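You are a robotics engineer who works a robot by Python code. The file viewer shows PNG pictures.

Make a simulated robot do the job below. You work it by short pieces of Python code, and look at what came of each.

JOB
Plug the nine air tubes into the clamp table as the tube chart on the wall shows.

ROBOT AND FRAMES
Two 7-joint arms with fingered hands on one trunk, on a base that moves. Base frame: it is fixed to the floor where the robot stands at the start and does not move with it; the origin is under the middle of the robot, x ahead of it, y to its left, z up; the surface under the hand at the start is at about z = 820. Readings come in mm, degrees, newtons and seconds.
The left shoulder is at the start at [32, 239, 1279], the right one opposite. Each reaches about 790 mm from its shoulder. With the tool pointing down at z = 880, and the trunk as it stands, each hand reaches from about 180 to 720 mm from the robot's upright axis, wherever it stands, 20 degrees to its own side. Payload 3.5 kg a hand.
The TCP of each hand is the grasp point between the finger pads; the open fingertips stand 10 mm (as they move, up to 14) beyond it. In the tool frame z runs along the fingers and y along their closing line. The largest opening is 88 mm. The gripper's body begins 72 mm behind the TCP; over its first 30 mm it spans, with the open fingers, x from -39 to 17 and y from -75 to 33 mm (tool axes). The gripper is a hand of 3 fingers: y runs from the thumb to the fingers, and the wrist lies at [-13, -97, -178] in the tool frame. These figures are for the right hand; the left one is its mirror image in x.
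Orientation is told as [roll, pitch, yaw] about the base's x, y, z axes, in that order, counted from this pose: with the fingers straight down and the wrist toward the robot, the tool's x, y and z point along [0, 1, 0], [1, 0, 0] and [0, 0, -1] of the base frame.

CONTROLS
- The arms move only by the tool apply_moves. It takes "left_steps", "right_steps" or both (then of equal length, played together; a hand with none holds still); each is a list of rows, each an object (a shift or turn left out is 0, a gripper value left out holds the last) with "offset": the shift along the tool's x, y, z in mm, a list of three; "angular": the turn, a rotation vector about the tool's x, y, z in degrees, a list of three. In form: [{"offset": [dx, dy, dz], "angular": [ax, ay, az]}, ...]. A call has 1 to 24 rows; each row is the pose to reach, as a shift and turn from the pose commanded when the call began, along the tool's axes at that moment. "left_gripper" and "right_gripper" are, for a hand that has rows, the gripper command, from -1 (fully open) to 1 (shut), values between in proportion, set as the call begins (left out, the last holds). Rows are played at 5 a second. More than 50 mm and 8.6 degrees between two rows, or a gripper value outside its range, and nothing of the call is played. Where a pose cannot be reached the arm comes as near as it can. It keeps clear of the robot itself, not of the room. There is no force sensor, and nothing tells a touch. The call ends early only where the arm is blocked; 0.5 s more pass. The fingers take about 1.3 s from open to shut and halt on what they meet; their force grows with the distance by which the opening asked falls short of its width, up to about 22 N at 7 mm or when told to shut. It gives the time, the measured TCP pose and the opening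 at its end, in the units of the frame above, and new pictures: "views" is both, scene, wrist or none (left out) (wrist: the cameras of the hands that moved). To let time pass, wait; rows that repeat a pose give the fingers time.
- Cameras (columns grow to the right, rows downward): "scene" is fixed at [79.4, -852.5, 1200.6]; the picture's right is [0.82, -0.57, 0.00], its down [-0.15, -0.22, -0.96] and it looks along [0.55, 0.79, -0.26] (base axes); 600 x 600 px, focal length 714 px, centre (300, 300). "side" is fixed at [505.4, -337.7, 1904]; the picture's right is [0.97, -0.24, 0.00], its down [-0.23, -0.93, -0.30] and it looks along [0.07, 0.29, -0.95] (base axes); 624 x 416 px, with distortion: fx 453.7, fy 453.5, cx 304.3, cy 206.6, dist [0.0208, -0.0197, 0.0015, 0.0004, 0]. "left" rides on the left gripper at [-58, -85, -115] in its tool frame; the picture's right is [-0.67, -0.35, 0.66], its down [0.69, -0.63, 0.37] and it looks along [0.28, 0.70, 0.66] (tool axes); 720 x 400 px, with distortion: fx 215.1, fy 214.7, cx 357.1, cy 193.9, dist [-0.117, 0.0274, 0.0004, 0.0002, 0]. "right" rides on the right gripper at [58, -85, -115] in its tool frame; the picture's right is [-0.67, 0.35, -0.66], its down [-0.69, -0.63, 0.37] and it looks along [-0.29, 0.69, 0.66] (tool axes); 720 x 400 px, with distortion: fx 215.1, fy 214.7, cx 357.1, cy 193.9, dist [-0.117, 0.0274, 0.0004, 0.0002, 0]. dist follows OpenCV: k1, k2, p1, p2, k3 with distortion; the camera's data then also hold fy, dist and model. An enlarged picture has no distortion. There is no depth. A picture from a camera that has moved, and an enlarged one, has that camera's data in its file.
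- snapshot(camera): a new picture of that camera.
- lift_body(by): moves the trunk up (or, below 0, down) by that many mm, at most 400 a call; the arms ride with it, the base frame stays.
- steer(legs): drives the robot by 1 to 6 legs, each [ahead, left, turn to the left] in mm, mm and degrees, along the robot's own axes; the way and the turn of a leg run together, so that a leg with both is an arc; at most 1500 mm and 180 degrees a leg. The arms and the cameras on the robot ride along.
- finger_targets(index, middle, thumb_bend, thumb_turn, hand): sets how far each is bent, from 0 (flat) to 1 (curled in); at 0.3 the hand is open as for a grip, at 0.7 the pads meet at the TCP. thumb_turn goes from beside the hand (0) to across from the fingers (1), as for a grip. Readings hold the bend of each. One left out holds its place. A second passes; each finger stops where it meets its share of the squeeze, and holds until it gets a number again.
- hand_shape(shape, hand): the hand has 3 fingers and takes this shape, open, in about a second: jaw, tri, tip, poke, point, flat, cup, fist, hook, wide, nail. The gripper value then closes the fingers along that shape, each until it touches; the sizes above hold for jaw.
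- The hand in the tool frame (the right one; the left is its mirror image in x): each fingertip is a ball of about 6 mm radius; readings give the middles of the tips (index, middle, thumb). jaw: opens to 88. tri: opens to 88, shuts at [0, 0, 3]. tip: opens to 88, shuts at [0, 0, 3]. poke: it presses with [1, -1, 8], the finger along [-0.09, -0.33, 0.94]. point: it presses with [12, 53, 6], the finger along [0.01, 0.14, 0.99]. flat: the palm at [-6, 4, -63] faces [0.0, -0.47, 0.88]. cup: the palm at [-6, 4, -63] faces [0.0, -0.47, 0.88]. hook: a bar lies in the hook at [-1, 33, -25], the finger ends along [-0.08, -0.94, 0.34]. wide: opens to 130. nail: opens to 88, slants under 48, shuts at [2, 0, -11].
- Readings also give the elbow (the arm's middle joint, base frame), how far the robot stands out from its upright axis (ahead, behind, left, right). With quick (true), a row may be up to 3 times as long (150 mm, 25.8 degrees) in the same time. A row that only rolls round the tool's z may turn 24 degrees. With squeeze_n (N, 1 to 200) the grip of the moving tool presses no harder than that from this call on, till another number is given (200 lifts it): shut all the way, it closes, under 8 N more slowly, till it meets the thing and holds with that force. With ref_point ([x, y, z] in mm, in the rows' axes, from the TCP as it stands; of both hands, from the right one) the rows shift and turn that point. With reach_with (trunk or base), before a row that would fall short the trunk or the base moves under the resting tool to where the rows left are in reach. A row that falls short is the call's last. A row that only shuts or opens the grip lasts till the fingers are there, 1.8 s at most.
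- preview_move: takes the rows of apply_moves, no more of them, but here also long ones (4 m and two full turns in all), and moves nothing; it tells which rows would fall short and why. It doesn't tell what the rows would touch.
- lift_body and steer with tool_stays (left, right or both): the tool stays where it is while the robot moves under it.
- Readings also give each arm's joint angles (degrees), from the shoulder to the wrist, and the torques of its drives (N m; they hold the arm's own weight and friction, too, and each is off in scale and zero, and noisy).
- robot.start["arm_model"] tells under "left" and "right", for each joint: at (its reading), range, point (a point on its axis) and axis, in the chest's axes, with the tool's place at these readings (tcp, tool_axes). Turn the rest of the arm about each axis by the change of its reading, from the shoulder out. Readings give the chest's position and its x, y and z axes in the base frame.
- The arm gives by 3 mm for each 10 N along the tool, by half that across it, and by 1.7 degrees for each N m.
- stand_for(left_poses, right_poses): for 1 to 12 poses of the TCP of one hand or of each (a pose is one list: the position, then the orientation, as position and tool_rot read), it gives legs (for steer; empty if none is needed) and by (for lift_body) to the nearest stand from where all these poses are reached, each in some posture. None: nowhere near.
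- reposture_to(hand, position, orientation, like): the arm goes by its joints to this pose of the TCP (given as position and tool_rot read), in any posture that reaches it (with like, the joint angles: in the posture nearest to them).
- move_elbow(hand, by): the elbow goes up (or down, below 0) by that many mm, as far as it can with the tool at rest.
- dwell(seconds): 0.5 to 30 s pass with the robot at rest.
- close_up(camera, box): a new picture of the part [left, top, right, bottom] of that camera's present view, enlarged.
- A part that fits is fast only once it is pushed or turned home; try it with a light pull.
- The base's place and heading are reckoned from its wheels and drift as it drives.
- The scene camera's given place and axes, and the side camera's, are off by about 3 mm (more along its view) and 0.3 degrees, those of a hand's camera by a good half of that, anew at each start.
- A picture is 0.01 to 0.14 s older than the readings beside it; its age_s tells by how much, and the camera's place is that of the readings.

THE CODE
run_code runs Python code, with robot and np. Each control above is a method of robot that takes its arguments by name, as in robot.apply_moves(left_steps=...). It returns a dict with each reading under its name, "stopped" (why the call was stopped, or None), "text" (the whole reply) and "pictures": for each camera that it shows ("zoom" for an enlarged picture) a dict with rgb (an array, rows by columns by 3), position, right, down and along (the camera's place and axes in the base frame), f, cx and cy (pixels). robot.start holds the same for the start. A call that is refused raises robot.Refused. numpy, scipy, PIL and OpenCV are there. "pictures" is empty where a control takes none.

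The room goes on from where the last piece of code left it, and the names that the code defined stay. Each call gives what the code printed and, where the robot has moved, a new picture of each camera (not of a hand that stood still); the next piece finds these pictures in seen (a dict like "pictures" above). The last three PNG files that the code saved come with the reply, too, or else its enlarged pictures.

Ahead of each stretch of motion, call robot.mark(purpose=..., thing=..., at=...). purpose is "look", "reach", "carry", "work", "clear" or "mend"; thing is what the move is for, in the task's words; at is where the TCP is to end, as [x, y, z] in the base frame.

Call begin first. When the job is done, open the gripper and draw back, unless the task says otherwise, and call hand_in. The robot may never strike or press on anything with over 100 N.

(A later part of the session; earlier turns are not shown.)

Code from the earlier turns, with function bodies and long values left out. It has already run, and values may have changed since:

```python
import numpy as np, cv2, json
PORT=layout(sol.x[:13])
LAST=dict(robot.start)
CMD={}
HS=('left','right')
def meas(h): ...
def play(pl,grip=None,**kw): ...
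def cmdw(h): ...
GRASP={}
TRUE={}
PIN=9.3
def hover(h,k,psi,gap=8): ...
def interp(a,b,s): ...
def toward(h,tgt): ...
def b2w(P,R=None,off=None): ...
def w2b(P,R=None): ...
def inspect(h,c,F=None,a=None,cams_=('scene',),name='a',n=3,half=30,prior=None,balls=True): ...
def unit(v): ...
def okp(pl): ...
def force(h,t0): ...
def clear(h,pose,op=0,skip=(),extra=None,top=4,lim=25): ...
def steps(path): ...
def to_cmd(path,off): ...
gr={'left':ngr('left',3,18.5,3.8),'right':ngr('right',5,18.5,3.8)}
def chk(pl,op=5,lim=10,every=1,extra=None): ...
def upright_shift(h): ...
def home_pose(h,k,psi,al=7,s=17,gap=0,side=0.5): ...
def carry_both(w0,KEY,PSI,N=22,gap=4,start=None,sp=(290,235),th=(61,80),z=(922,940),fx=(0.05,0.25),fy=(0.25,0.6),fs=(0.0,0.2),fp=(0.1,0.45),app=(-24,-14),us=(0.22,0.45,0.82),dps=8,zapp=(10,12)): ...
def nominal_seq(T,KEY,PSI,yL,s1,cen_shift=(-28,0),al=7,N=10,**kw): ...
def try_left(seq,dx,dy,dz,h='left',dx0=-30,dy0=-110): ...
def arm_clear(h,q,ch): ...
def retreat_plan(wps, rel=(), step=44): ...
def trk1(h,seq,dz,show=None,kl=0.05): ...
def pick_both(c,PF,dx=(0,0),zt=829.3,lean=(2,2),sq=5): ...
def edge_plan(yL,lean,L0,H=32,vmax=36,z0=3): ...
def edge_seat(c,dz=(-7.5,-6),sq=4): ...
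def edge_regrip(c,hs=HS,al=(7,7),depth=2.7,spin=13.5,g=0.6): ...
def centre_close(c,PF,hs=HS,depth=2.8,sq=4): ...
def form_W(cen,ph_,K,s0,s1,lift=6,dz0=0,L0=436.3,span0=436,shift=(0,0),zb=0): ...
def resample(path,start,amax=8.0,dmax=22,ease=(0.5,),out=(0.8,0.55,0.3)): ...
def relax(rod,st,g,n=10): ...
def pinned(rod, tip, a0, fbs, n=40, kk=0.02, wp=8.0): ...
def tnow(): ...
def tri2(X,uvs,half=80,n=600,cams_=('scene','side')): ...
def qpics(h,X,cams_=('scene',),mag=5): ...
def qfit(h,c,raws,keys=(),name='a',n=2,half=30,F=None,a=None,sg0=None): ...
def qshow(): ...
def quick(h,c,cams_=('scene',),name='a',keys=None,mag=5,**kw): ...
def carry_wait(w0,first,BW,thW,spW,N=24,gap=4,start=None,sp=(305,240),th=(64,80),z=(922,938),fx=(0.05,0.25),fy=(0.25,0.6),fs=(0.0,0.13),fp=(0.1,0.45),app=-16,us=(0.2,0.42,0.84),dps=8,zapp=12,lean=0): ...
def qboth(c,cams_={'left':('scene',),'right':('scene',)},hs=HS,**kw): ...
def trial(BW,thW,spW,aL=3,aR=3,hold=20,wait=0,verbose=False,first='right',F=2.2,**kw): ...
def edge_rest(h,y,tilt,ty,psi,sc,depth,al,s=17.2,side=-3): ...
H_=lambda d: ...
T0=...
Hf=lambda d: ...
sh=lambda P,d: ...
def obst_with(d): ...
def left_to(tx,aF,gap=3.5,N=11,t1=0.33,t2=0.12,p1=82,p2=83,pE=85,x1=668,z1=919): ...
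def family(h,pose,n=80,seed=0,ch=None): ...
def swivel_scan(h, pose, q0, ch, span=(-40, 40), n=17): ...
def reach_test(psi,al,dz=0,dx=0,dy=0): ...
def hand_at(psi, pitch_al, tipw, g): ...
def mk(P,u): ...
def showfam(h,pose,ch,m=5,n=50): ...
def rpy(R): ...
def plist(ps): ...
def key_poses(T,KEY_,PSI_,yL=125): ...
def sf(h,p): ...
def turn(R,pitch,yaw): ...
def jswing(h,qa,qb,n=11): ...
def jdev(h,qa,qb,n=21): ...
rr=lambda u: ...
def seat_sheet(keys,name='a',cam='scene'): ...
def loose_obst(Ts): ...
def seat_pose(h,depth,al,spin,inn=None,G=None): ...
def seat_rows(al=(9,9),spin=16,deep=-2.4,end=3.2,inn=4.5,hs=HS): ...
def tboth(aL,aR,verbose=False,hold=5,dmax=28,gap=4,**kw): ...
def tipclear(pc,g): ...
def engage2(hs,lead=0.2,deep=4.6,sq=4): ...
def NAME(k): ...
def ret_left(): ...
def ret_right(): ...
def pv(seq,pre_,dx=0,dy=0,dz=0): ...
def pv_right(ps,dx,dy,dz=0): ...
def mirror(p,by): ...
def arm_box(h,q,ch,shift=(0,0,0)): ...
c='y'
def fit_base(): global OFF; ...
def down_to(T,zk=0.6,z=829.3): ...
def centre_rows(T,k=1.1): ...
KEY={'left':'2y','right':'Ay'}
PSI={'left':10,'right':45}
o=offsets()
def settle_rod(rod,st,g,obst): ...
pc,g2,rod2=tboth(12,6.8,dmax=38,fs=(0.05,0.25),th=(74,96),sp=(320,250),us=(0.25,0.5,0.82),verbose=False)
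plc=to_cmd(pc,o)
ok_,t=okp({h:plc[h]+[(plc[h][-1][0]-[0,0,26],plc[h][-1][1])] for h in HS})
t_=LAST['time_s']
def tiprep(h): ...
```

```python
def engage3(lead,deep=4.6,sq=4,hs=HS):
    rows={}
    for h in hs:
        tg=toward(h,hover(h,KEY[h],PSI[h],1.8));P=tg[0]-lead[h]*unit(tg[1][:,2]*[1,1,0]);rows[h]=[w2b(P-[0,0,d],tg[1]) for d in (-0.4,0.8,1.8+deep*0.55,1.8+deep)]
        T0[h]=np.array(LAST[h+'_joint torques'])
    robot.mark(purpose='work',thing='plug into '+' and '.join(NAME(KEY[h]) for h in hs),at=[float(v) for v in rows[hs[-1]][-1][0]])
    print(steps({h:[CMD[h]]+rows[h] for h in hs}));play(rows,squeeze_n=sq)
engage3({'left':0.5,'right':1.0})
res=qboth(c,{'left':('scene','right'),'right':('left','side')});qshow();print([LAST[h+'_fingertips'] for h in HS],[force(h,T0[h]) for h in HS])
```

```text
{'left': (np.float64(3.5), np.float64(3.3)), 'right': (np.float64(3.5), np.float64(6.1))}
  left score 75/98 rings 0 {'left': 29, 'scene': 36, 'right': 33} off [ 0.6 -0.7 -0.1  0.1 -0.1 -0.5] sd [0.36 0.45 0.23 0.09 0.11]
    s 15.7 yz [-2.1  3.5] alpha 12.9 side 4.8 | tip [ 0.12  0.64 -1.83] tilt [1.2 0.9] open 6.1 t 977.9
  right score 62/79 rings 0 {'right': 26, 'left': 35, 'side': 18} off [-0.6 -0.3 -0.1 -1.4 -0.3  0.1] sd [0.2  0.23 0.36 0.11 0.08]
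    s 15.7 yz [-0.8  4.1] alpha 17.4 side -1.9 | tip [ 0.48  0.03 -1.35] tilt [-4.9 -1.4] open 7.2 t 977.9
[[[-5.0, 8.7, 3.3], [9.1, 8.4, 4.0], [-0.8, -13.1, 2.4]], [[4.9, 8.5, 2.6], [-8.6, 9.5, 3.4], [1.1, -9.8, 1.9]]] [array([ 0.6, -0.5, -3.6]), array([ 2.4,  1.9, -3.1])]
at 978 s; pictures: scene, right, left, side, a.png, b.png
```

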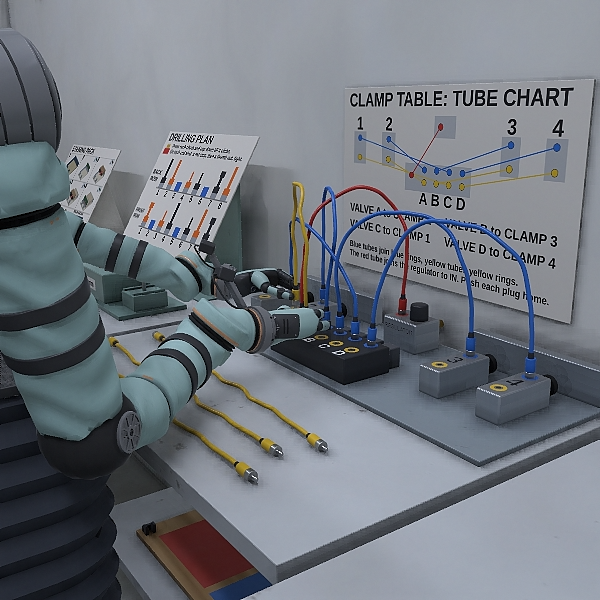

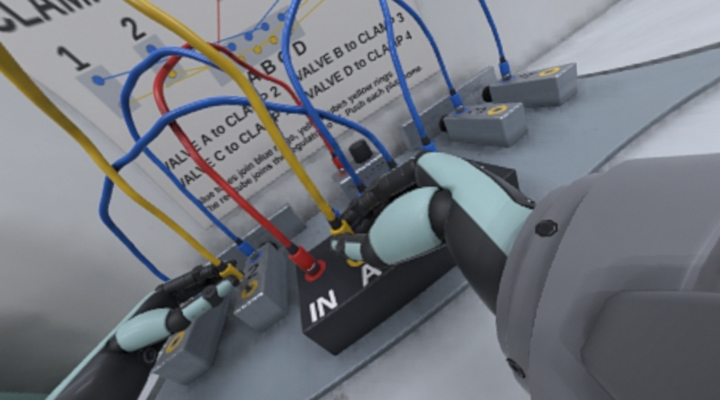

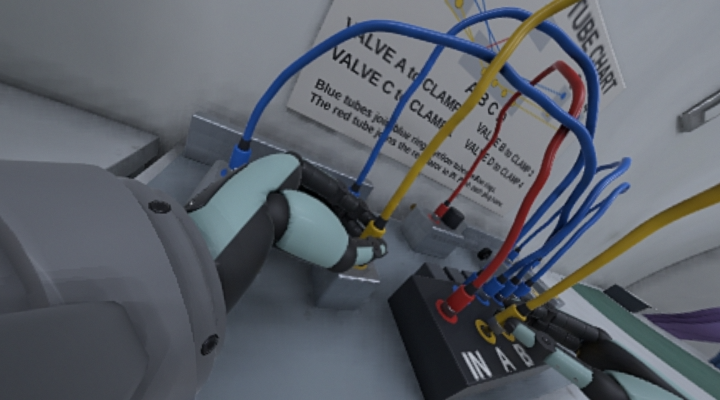

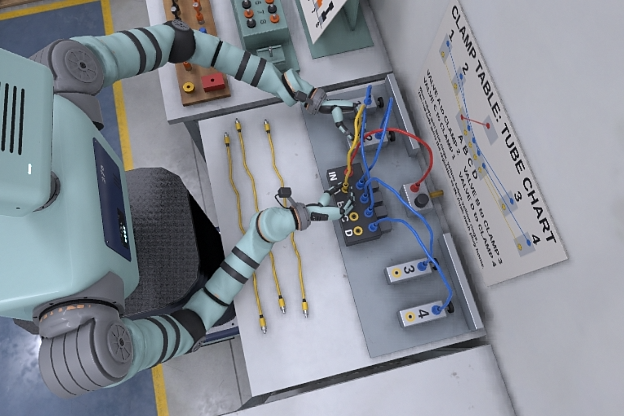

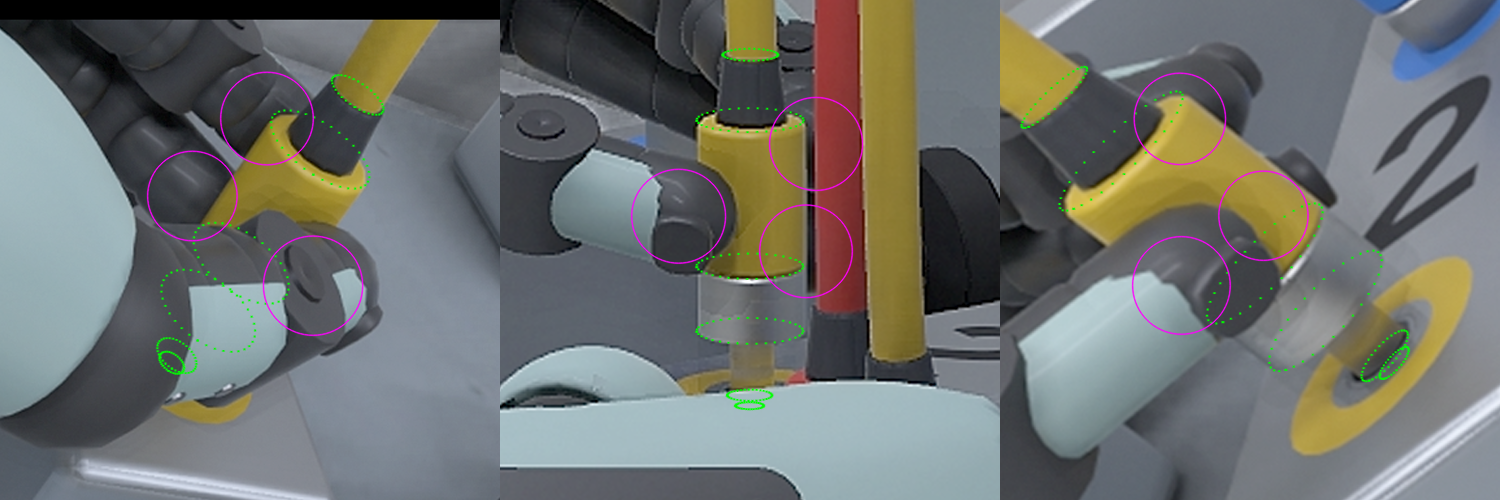

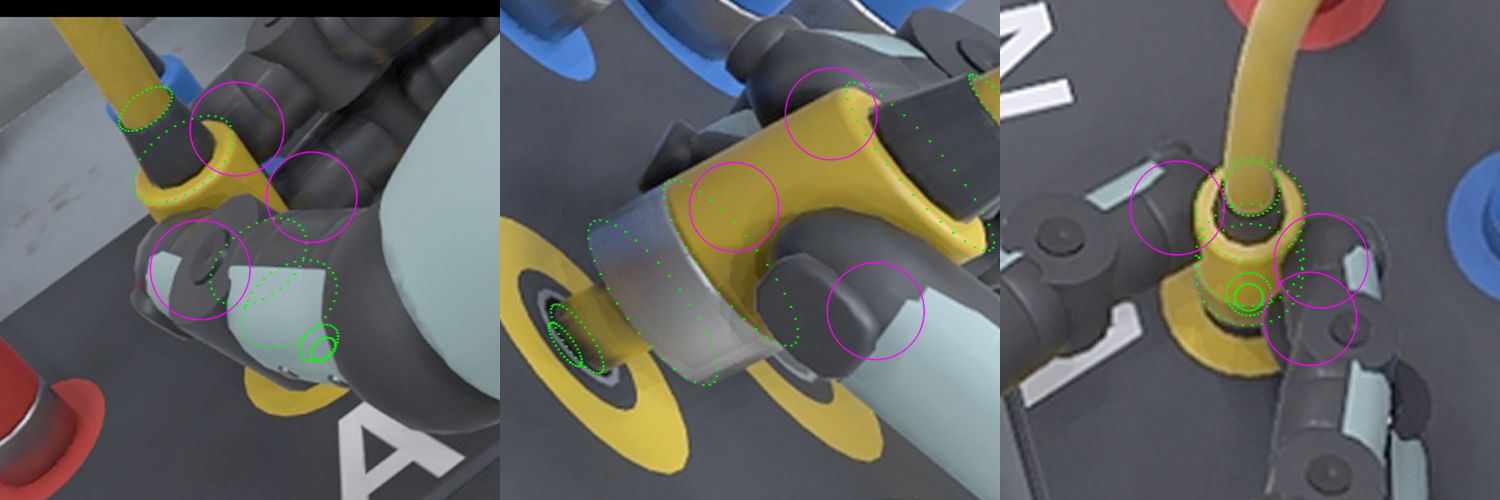

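```python
def press2(h,ds,dxy,k=2):
    P,R=cmdw(h);return [w2b(P+np.r_[np.array(dxy)*min(1,(i+1)/k),-d],R) for i,d in enumerate(ds)]
us={h:upright_shift(h) for h in HS};print(us)
rows={h:press2(h,[0.2,1.0,5.5,10.5,14.5,17,17.5],us[h]*1.1) for h in HS}
robot.mark(purpose='work',thing='push the yellow plugs home in valve A and clamp 2',at=[float(v) for v in rows['right'][-1][0]])
play(rows,grip={h:1 for h in HS},squeeze_n=20)
print([LAST[h+'_fingertips'] for h in HS],[force(h,T0[h]) for h in HS])
for h in HS:
    P,R=b2w(*meas(h));Ft,at=GRASP[h];print(h,'F est',(P+R@Ft-PORT[KEY[h]]).round(1))
def after_press(h,cams_,name):
    F=PORT[KEY[h]]+[0,0,1.0];a=np.array([0,0,1.]);raws=qpics(h,F+[0,0,8],cams_,5);r=qfit(h,c,raws,keys=(),name=name,F=F,a=a,n=3);print('   F-port',(r['F']-PORT[KEY[h]]).round(2));return r
after_press('left',('scene','right'),'a');after_press('right',('left','side'),'b');qshow()
```

```text
{'left': array([-0.66, -1.03]), 'right': array([1.66, 0.57])}
[[[-12.1, 6.1, 3.3], [9.1, 7.7, 3.2], [-3.2, -11.5, 1.9]], [[7.9, 9.5, 3.7], [-9.7, 9.4, 3.0], [3.0, -7.7, 1.6]]] [array([ -0.2,  -2.6, -17.7]), array([  1.3,   3.1, -20.5])]
left F est [-1.2 -0.3 -1. ]
right F est [-0.9 -0.2 -1.8]
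  left score 77/97 rings 0 {'left': 29, 'scene': 35, 'right': 33} off [ 0.7 -0.6 -0.1  0.1 -0.5 -0.9] sd [0.36 0.44 0.23 0.09 0.11]
    s 11.9 yz [-2.4  3.7] alpha 10.4 side -1.9 | tip [ 0.52  0.4  -8.13] tilt [-5.3 -2.6] open 5.5 t 979.6
   F-port [-0.34 -0.02  1.12]
  right score 56/79 rings 0 {'right': 25, 'left': 35, 'side': 19} off [-0.1 -0.2  0.1 -0.8 -0.2 -0. ] sd [0.2  0.23 0.36 0.13 0.09]
    s 12.2 yz [0.6 5.3] alpha 17.2 side 0.1 | tip [ 0.52  0.2  -7.86] tilt [-4.  -2.9] open 5.5 t 979.6
   F-port [-0.14 -0.27  1.4 ]
at 980 s; pictures: scene, right, left, side, a.png, b.png
```

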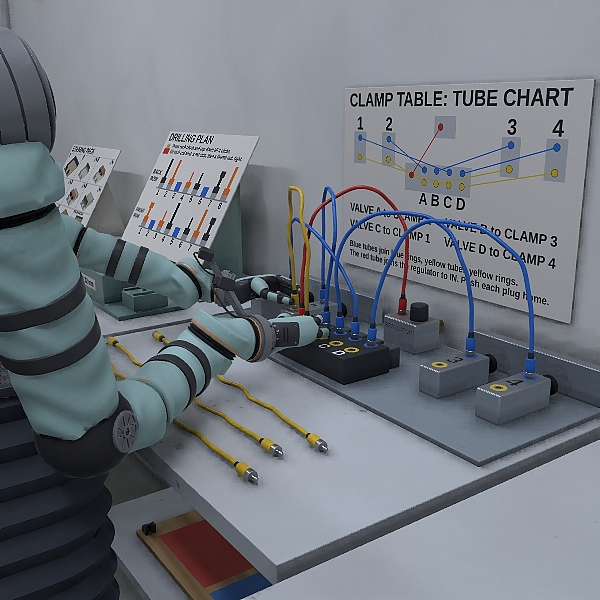

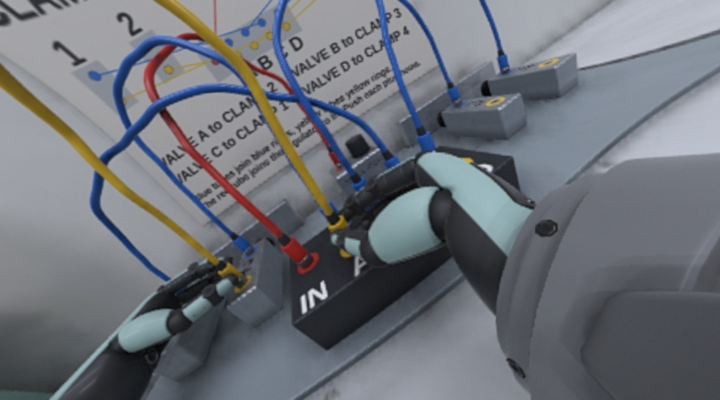

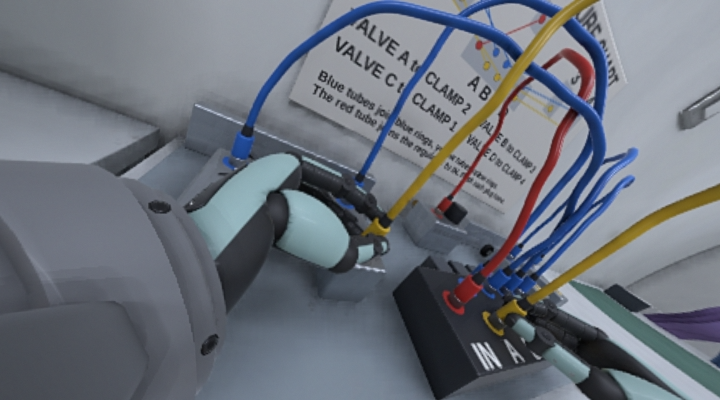

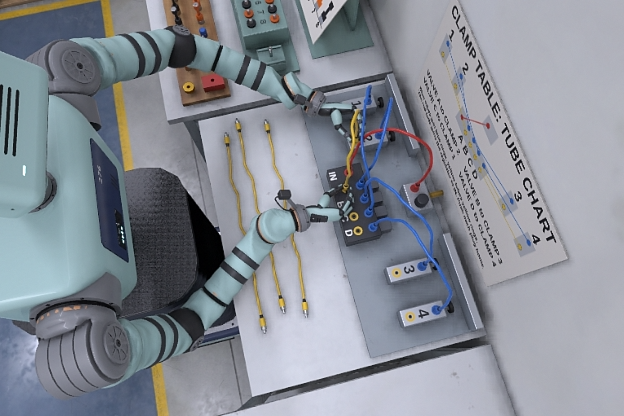

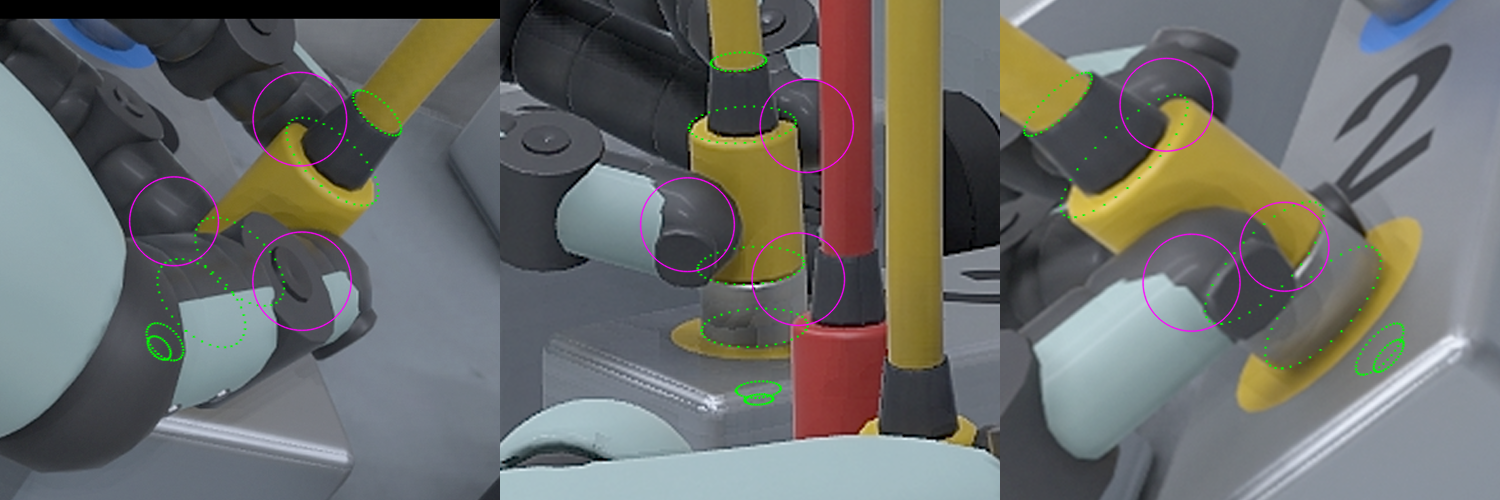

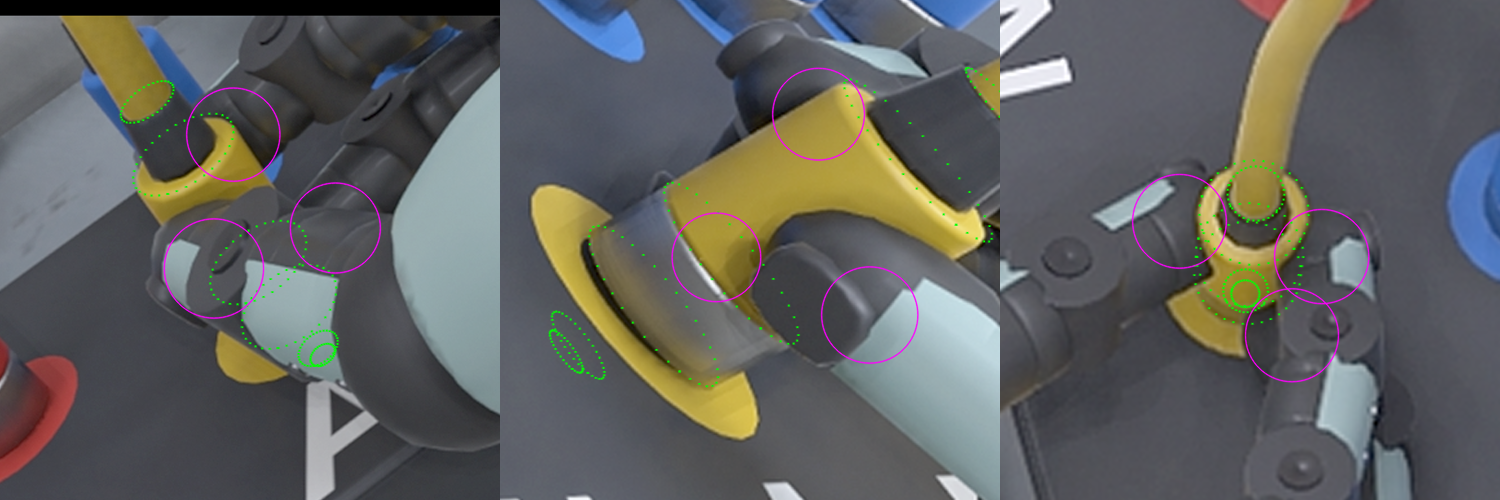

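```python
oh={'left':np.array([0.5,1.0,0.7]),'right':np.array([0.2,0.6,0.0])}
rows={};tgt={}
for h in HS:
    P,R=home_pose(h,KEY[h],PSI[h],al=9,s=18.3,gap=1.2);tgt[h]=(P,R);c0=cmdw(h);p1=(P+oh[h],R)
    rows[h]=[w2b(c0[0]+[0,0,6],c0[1]),w2b(c0[0]+[0,0,8],c0[1]),w2b(*interp((c0[0]+[0,0,8],c0[1]),p1,0.7)),w2b(*p1)];print(h,c0[0].round(1),TRUE[h][0].round(1),p1[0].round(1),clear(h,(P,R),op=5,lim=9))
print(steps({h:[CMD[h]]+rows[h] for h in HS}));ok_,t=okp({h:rows[h]+[(rows[h][-1][0]-[0,0,14],rows[h][-1][1])] for h in HS});print(t[:200])
assert ok_
robot.mark(purpose='mend',thing='grip the yellow plugs higher to push them fully home',at=[float(v) for v in rows['right'][-1][0]])
play(rows,grip={h:0.5 for h in HS})
print([LAST[h+'_fingertips'] for h in HS])
after_press('left',('scene','right'),'a');after_press('right',('left','side'),'b');qshow()
```

```text
left [748.4 118.  875.2] [747.6 117.5 881.4] [748.  118.4 888.5] [(5.2, 'middle', 'clamp2'), (5.8, 'palm', 'clamp1')]
right [687.3  -5.1 873.1] [683.9  -5.8 882.2] [687.4  -3.7 887.7] [(5.3, 'middle', 'valve'), (7.7, 'palm', 'valve')]
{'left': (np.float64(6.0), np.float64(3.1)), 'right': (np.float64(6.0), np.float64(2.9))}
every row is in reach
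[[[-4.5, 16.9, 3.8], [10.1, 16.1, 3.3], [-0.3, -17.5, 3.4]], [[5.8, 16.9, 3.5], [-8.8, 17.3, 2.8], [1.0, -18.6, 1.8]]]
  left score 81/104 rings 0 {'left': 33, 'scene': 38, 'right': 33} off [ 0.5 -0.1 -0.1  0.1 -0.8 -1.3] sd [0.35 0.45 0.23 0.09 0.11]
    s 18.3 yz [-2.3  2.6] alpha 8.9 side -1.3 | tip [ 1.    1.06 -8.48] tilt [-1.7 -0.7] open 21.7 t 981.8
   F-port [0.72 0.94 0.81]
  right score 70/96 rings 0 {'right': 35, 'left': 38, 'side': 23} off [-0.7 -0.8 -0.4 -1.2 -0.3  0.1] sd [0.19 0.24 0.37 0.12 0.08]
    s 18.9 yz [1.1 4.6] alpha 9.3 side 1.9 | tip [ 0.51  0.68 -8.99] tilt [ 1.1 -1.2] open 24.0 t 981.8
   F-port [0.68 0.48 0.3 ]
at 982 s; pictures: scene, right, left, side, a.png, b.png
```

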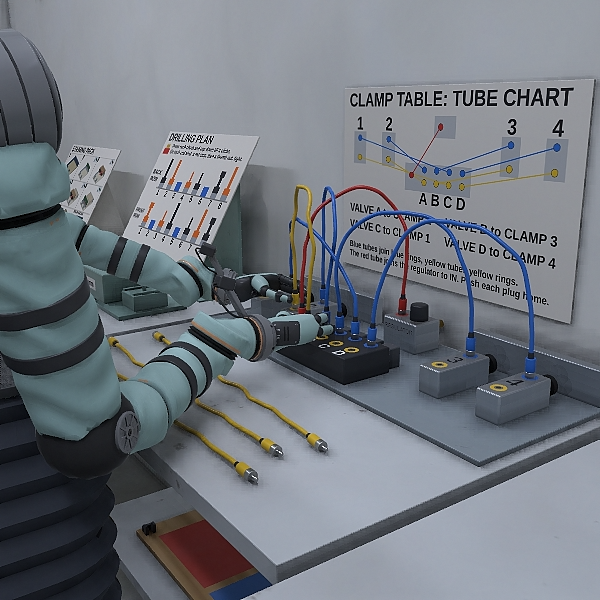

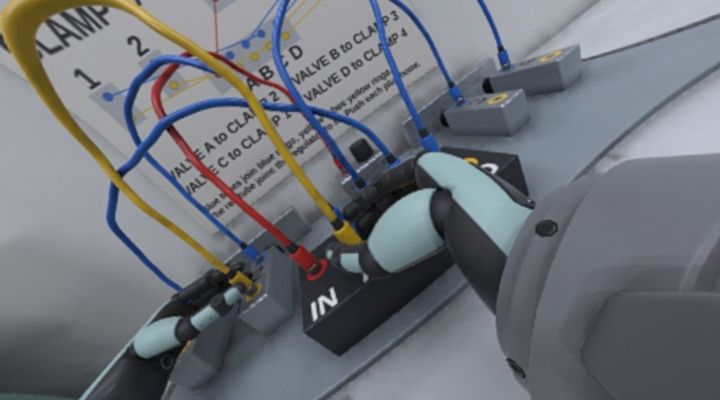

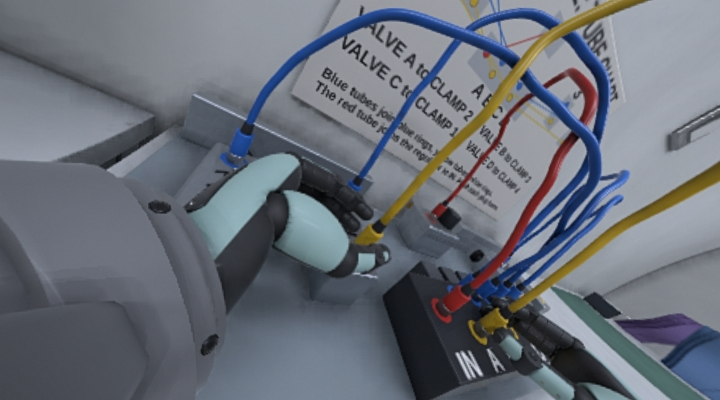

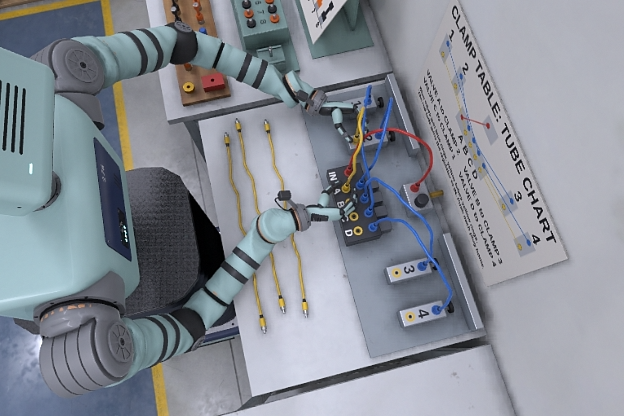

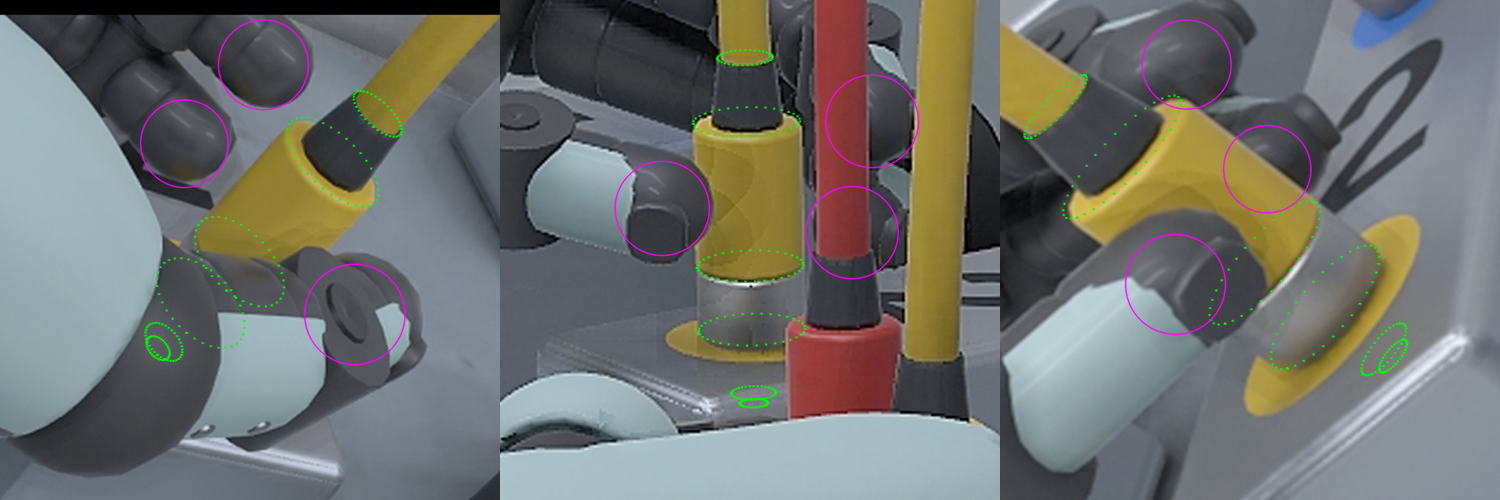

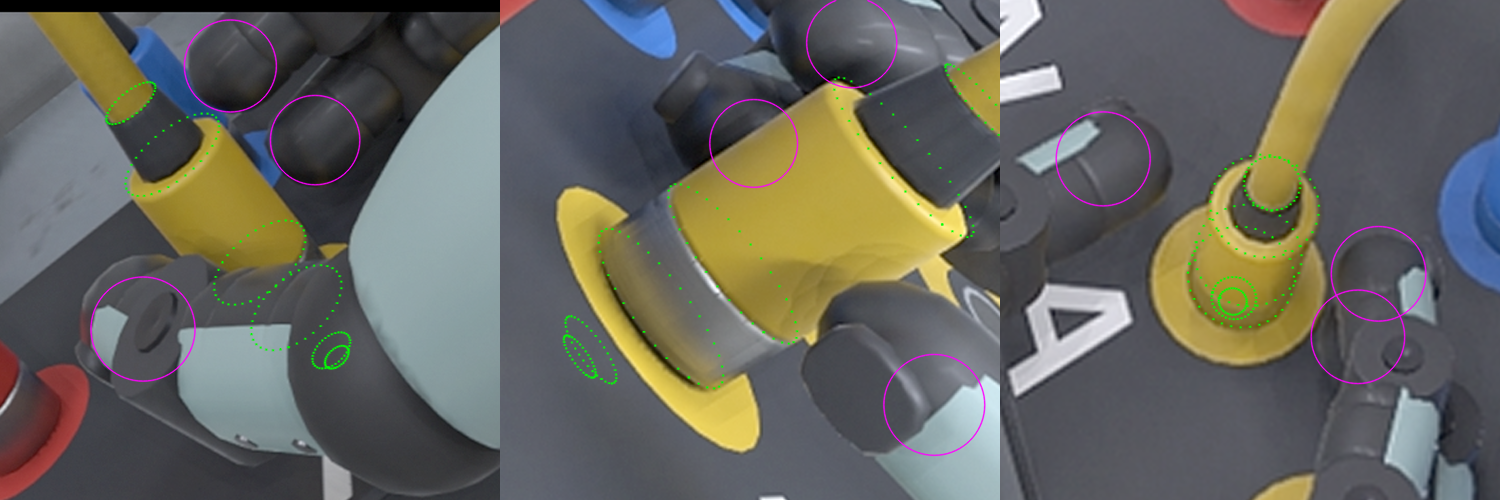

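```python
def regrip_rows(h,s=17.6,ds=(0,0,0.5,4,8,10.5)):
    P,R=TRUE[h];Ft,at=GRASP[h];s0=-Ft[0]/at[0];G=Ft+at*s0;sh_=R@np.array([0,G[1]+0.7,G[2]-3.0]);sh_[2]=s-s0;Pc,Rc=cmdw(h);print(h,sh_.round(1))
    return [w2b(Pc+sh_-[0,0,d],Rc) for d in ds]
rows={h:regrip_rows(h) for h in HS}
for h in HS: T0[h]=np.array(LAST[h+'_joint torques'])
robot.mark(purpose='work',thing='push the yellow plugs home in valve A and clamp 2',at=[float(v) for v in rows['right'][-1][0]])
play(rows,grip={h:1 for h in HS},squeeze_n=20)
print([LAST[h+'_fingertips'] for h in HS],[force(h,T0[h]) for h in HS])
after_press('left',('scene','right'),'a');after_press('right',('left','side'),'b');qshow()
```

```text
left [-1.6  0.2 -0.7]
right [ 2.4 -0.2 -1.3]
[[[-8.3, 10.3, 2.0], [9.3, 11.2, 3.5], [-3.1, -7.8, 1.6]], [[2.3, 7.3, 2.5], [-9.5, 7.7, 2.8], [2.5, -10.5, 1.9]]] [array([  0.4,   0.3, -13.5]), array([ -0.5,   0.5, -13. ])]
  left score 78/95 rings 0 {'left': 29, 'scene': 35, 'right': 31} off [ 0.1  0.1 -0.   0.1 -0.8 -0.9] sd [0.37 0.46 0.23 0.09 0.11]
    s 13.3 yz [1.  0.8] alpha 11.4 side 1.1 | tip [ 0.26  0.29 -9.29] tilt [-0.2  2.7] open 9.2 t 983.6
   F-port [ 0.23  0.73 -0.  ]
  right score 63/84 rings 0 {'right': 30, 'left': 34, 'side': 20} off [-0.3 -0.6 -0.3 -0.4 -0.1  0. ] sd [0.2  0.24 0.37 0.12 0.08]
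    s 12.6 yz [-0.1  3.5] alpha 12.2 side 3.3 | tip [ 0.63  0.57 -9.17] tilt [-0.6 -4.2] open 8.4 t 983.6
   F-port [ 0.53 -0.12  0.11]
at 984 s; pictures: scene, right, left, side, a.png, b.png
```

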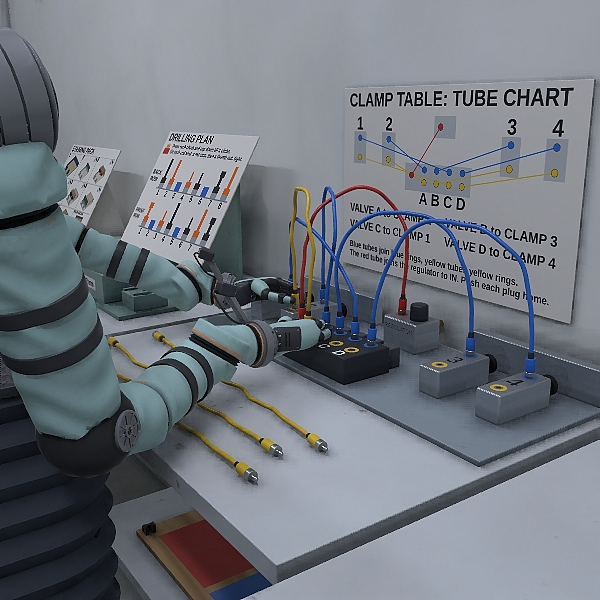

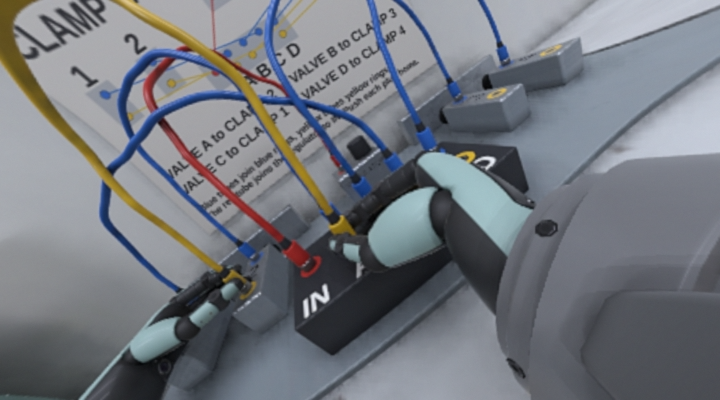

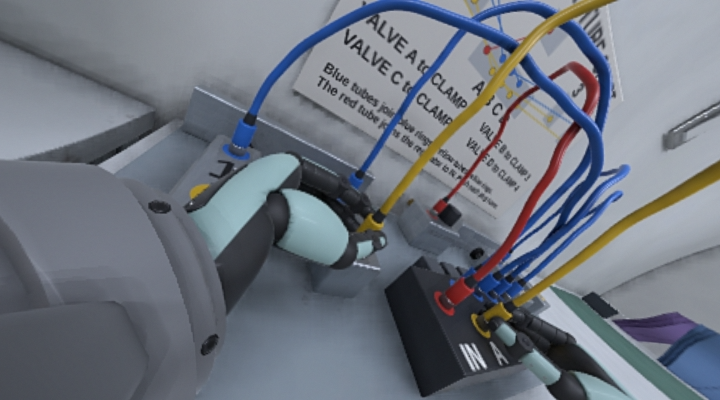

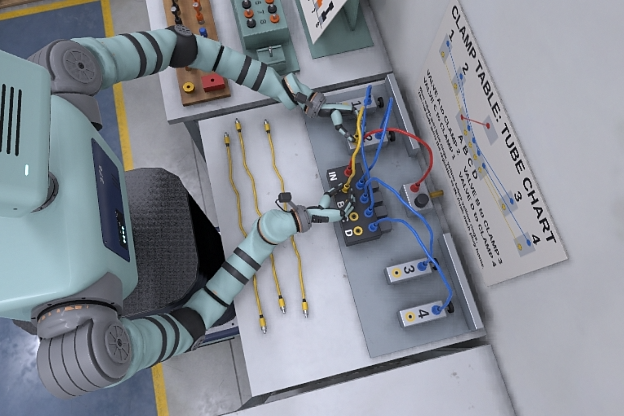

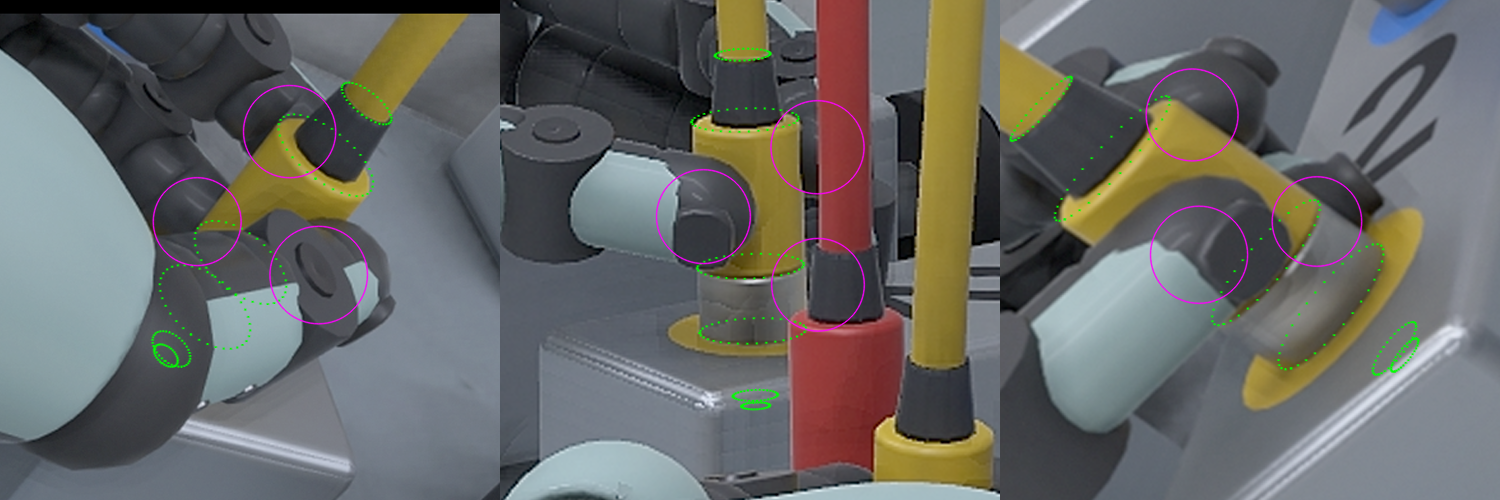

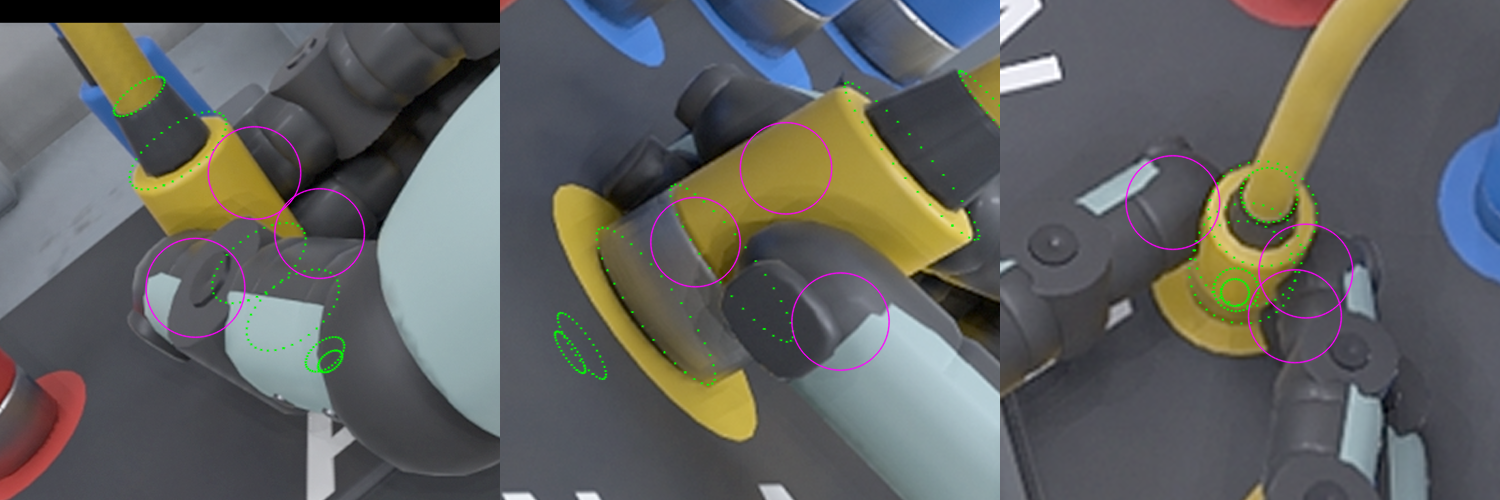

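```python
rows={h:press2(h,[-6,-11,-14.5],(0,0)) for h in HS}
robot.mark(purpose='work',thing='light pull to check the yellow plugs in valve A and clamp 2',at=[float(v) for v in rows['right'][-1][0]])
play(rows)
print([force(h,T0[h]) for h in HS])
after_press('left',('scene','right'),'a');after_press('right',('left','side'),'b');qshow()
```

```text
[array([-0.6,  3.5,  9.5]), array([ 0.2, -1.5, 11.2])]
  left score 76/94 rings 0 {'left': 27, 'scene': 34, 'right': 33} off [ 0.1  0.5 -0.1  0.  -0.6 -1.4] sd [0.35 0.44 0.23 0.1  0.11]
    s 19.1 yz [0.6 0.3] alpha 14.6 side -1.1 | tip [ 0.37 -0.15 -8.86] tilt [-2.2  4.9] open 8.4 t 984.8
   F-port [0.01 0.64 0.4 ]
  right score 65/81 rings 0 {'right': 29, 'left': 33, 'side': 19} off [-0.3 -0.6 -0.   0.3 -0.  -0. ] sd [0.2  0.24 0.37 0.12 0.08]
    s 16.8 yz [-1.1  1.9] alpha 11.4 side 1.9 | tip [ 0.35  0.38 -7.56] tilt [-0.4 -2.5] open 7.4 t 984.8
   F-port [ 0.29 -0.04  1.73]
at 985 s; pictures: scene, right, left, side, a.png, b.png
```

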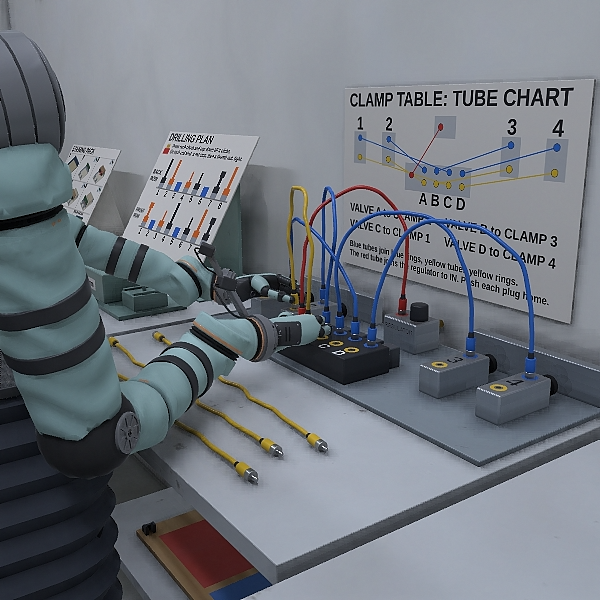

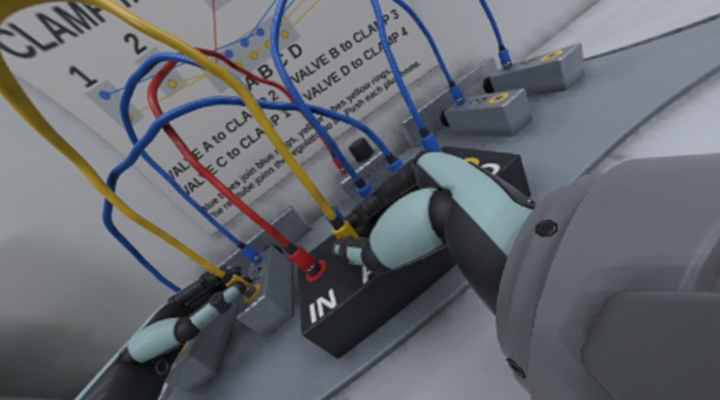

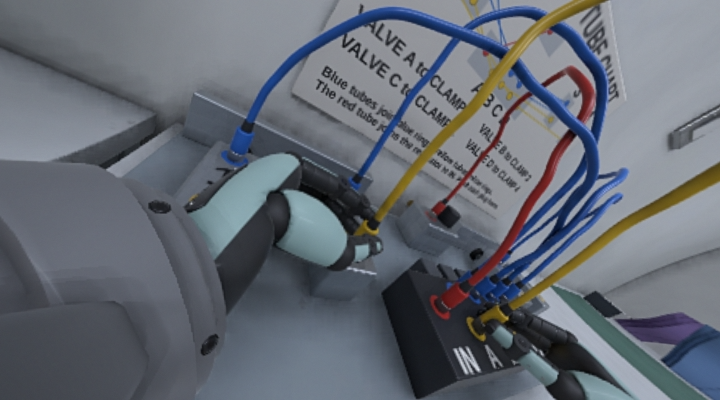

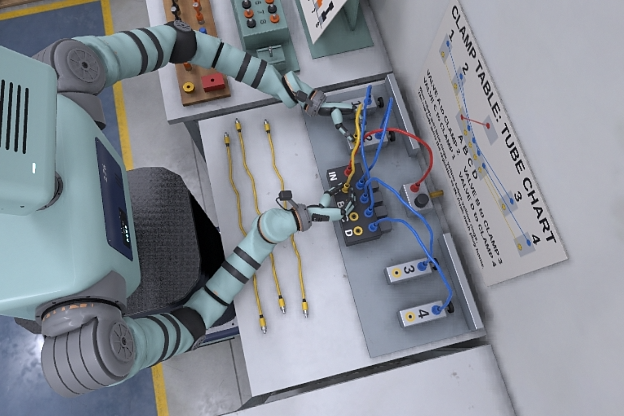

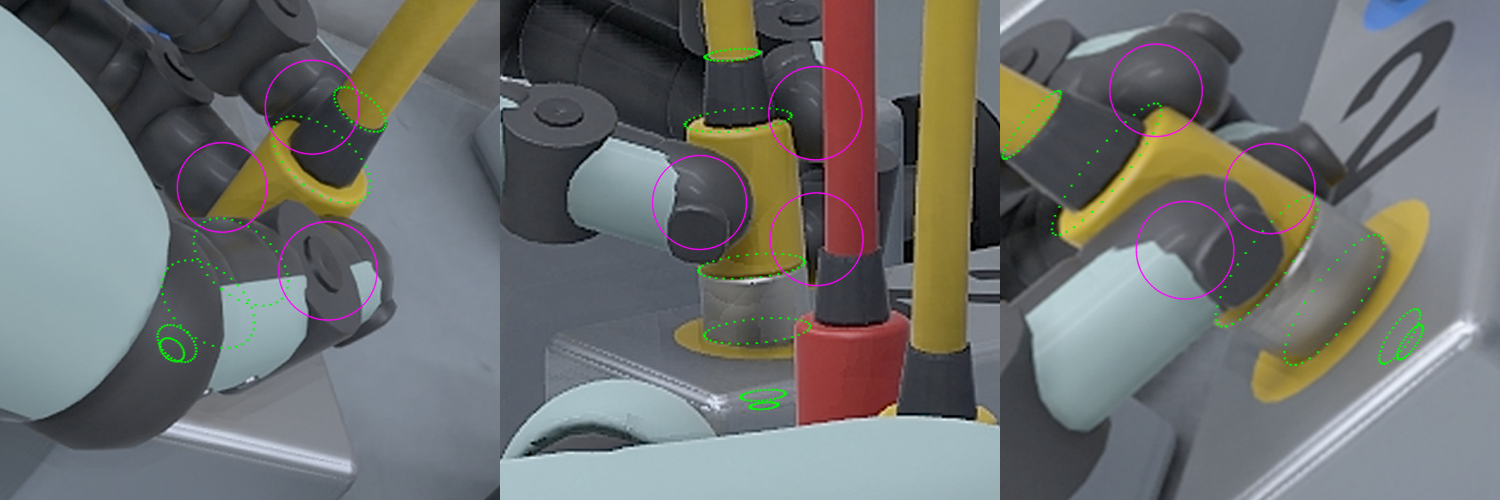

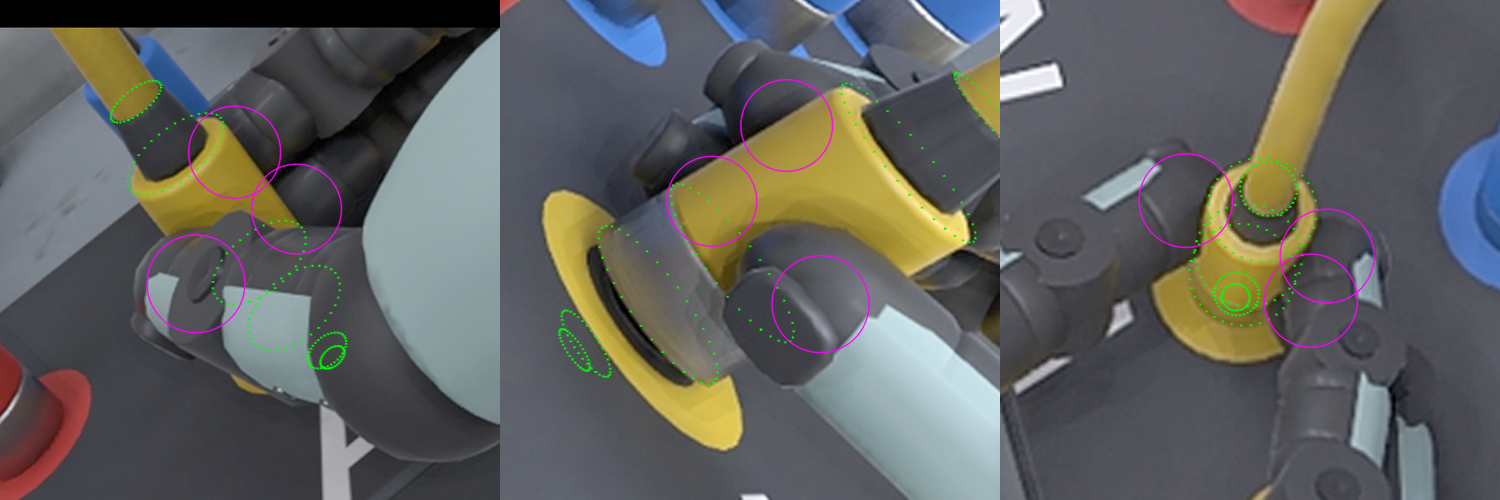

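```python
rows={'left':press2('left',[4,8,10,10,6.5,5],(0.6,-1.0)),'right':press2('right',[5,10.5,13.5,13.5,9,7.5],(0,0.5))}
robot.mark(purpose='work',thing='push the yellow plugs flush in valve A and clamp 2',at=[float(v) for v in rows['right'][-1][0]])
play(rows)
print([force(h,T0[h]) for h in HS])
after_press('left',('scene','right'),'a');after_press('right',('left','side'),'b');qshow()
```

```text
[array([-2.9,  3.6,  1.1]), array([ 3. , -0.5, -2.2])]
  left score 56/69 rings 0 {'left': 14, 'scene': 29, 'right': 26} off [ 0.1  0.1 -0.1  0.1 -0.7 -1.1] sd [0.36 0.45 0.24 0.21 0.21]
    s 18.8 yz [ 0.8 -3.8] alpha 15.8 side 2.1 | tip [ 0.34  0.26 -8.87] tilt [0.3 6.7] open 9.0 t 986.6
   F-port [0.39 1.35 0.37]
  right score 68/87 rings 0 {'right': 31, 'left': 35, 'side': 21} off [-0.8 -1.1 -0.6 -0.4 -0.2  0. ] sd [0.19 0.24 0.38 0.11 0.08]
    s 15.0 yz [-1.3  2.4] alpha 11.7 side 2.9 | tip [ 0.66  0.74 -9.43] tilt [-0.1 -3.6] open 7.8 t 986.6
   F-port [ 0.64  0.15 -0.15]
at 987 s; pictures: scene, right, side, a.png, b.png
```

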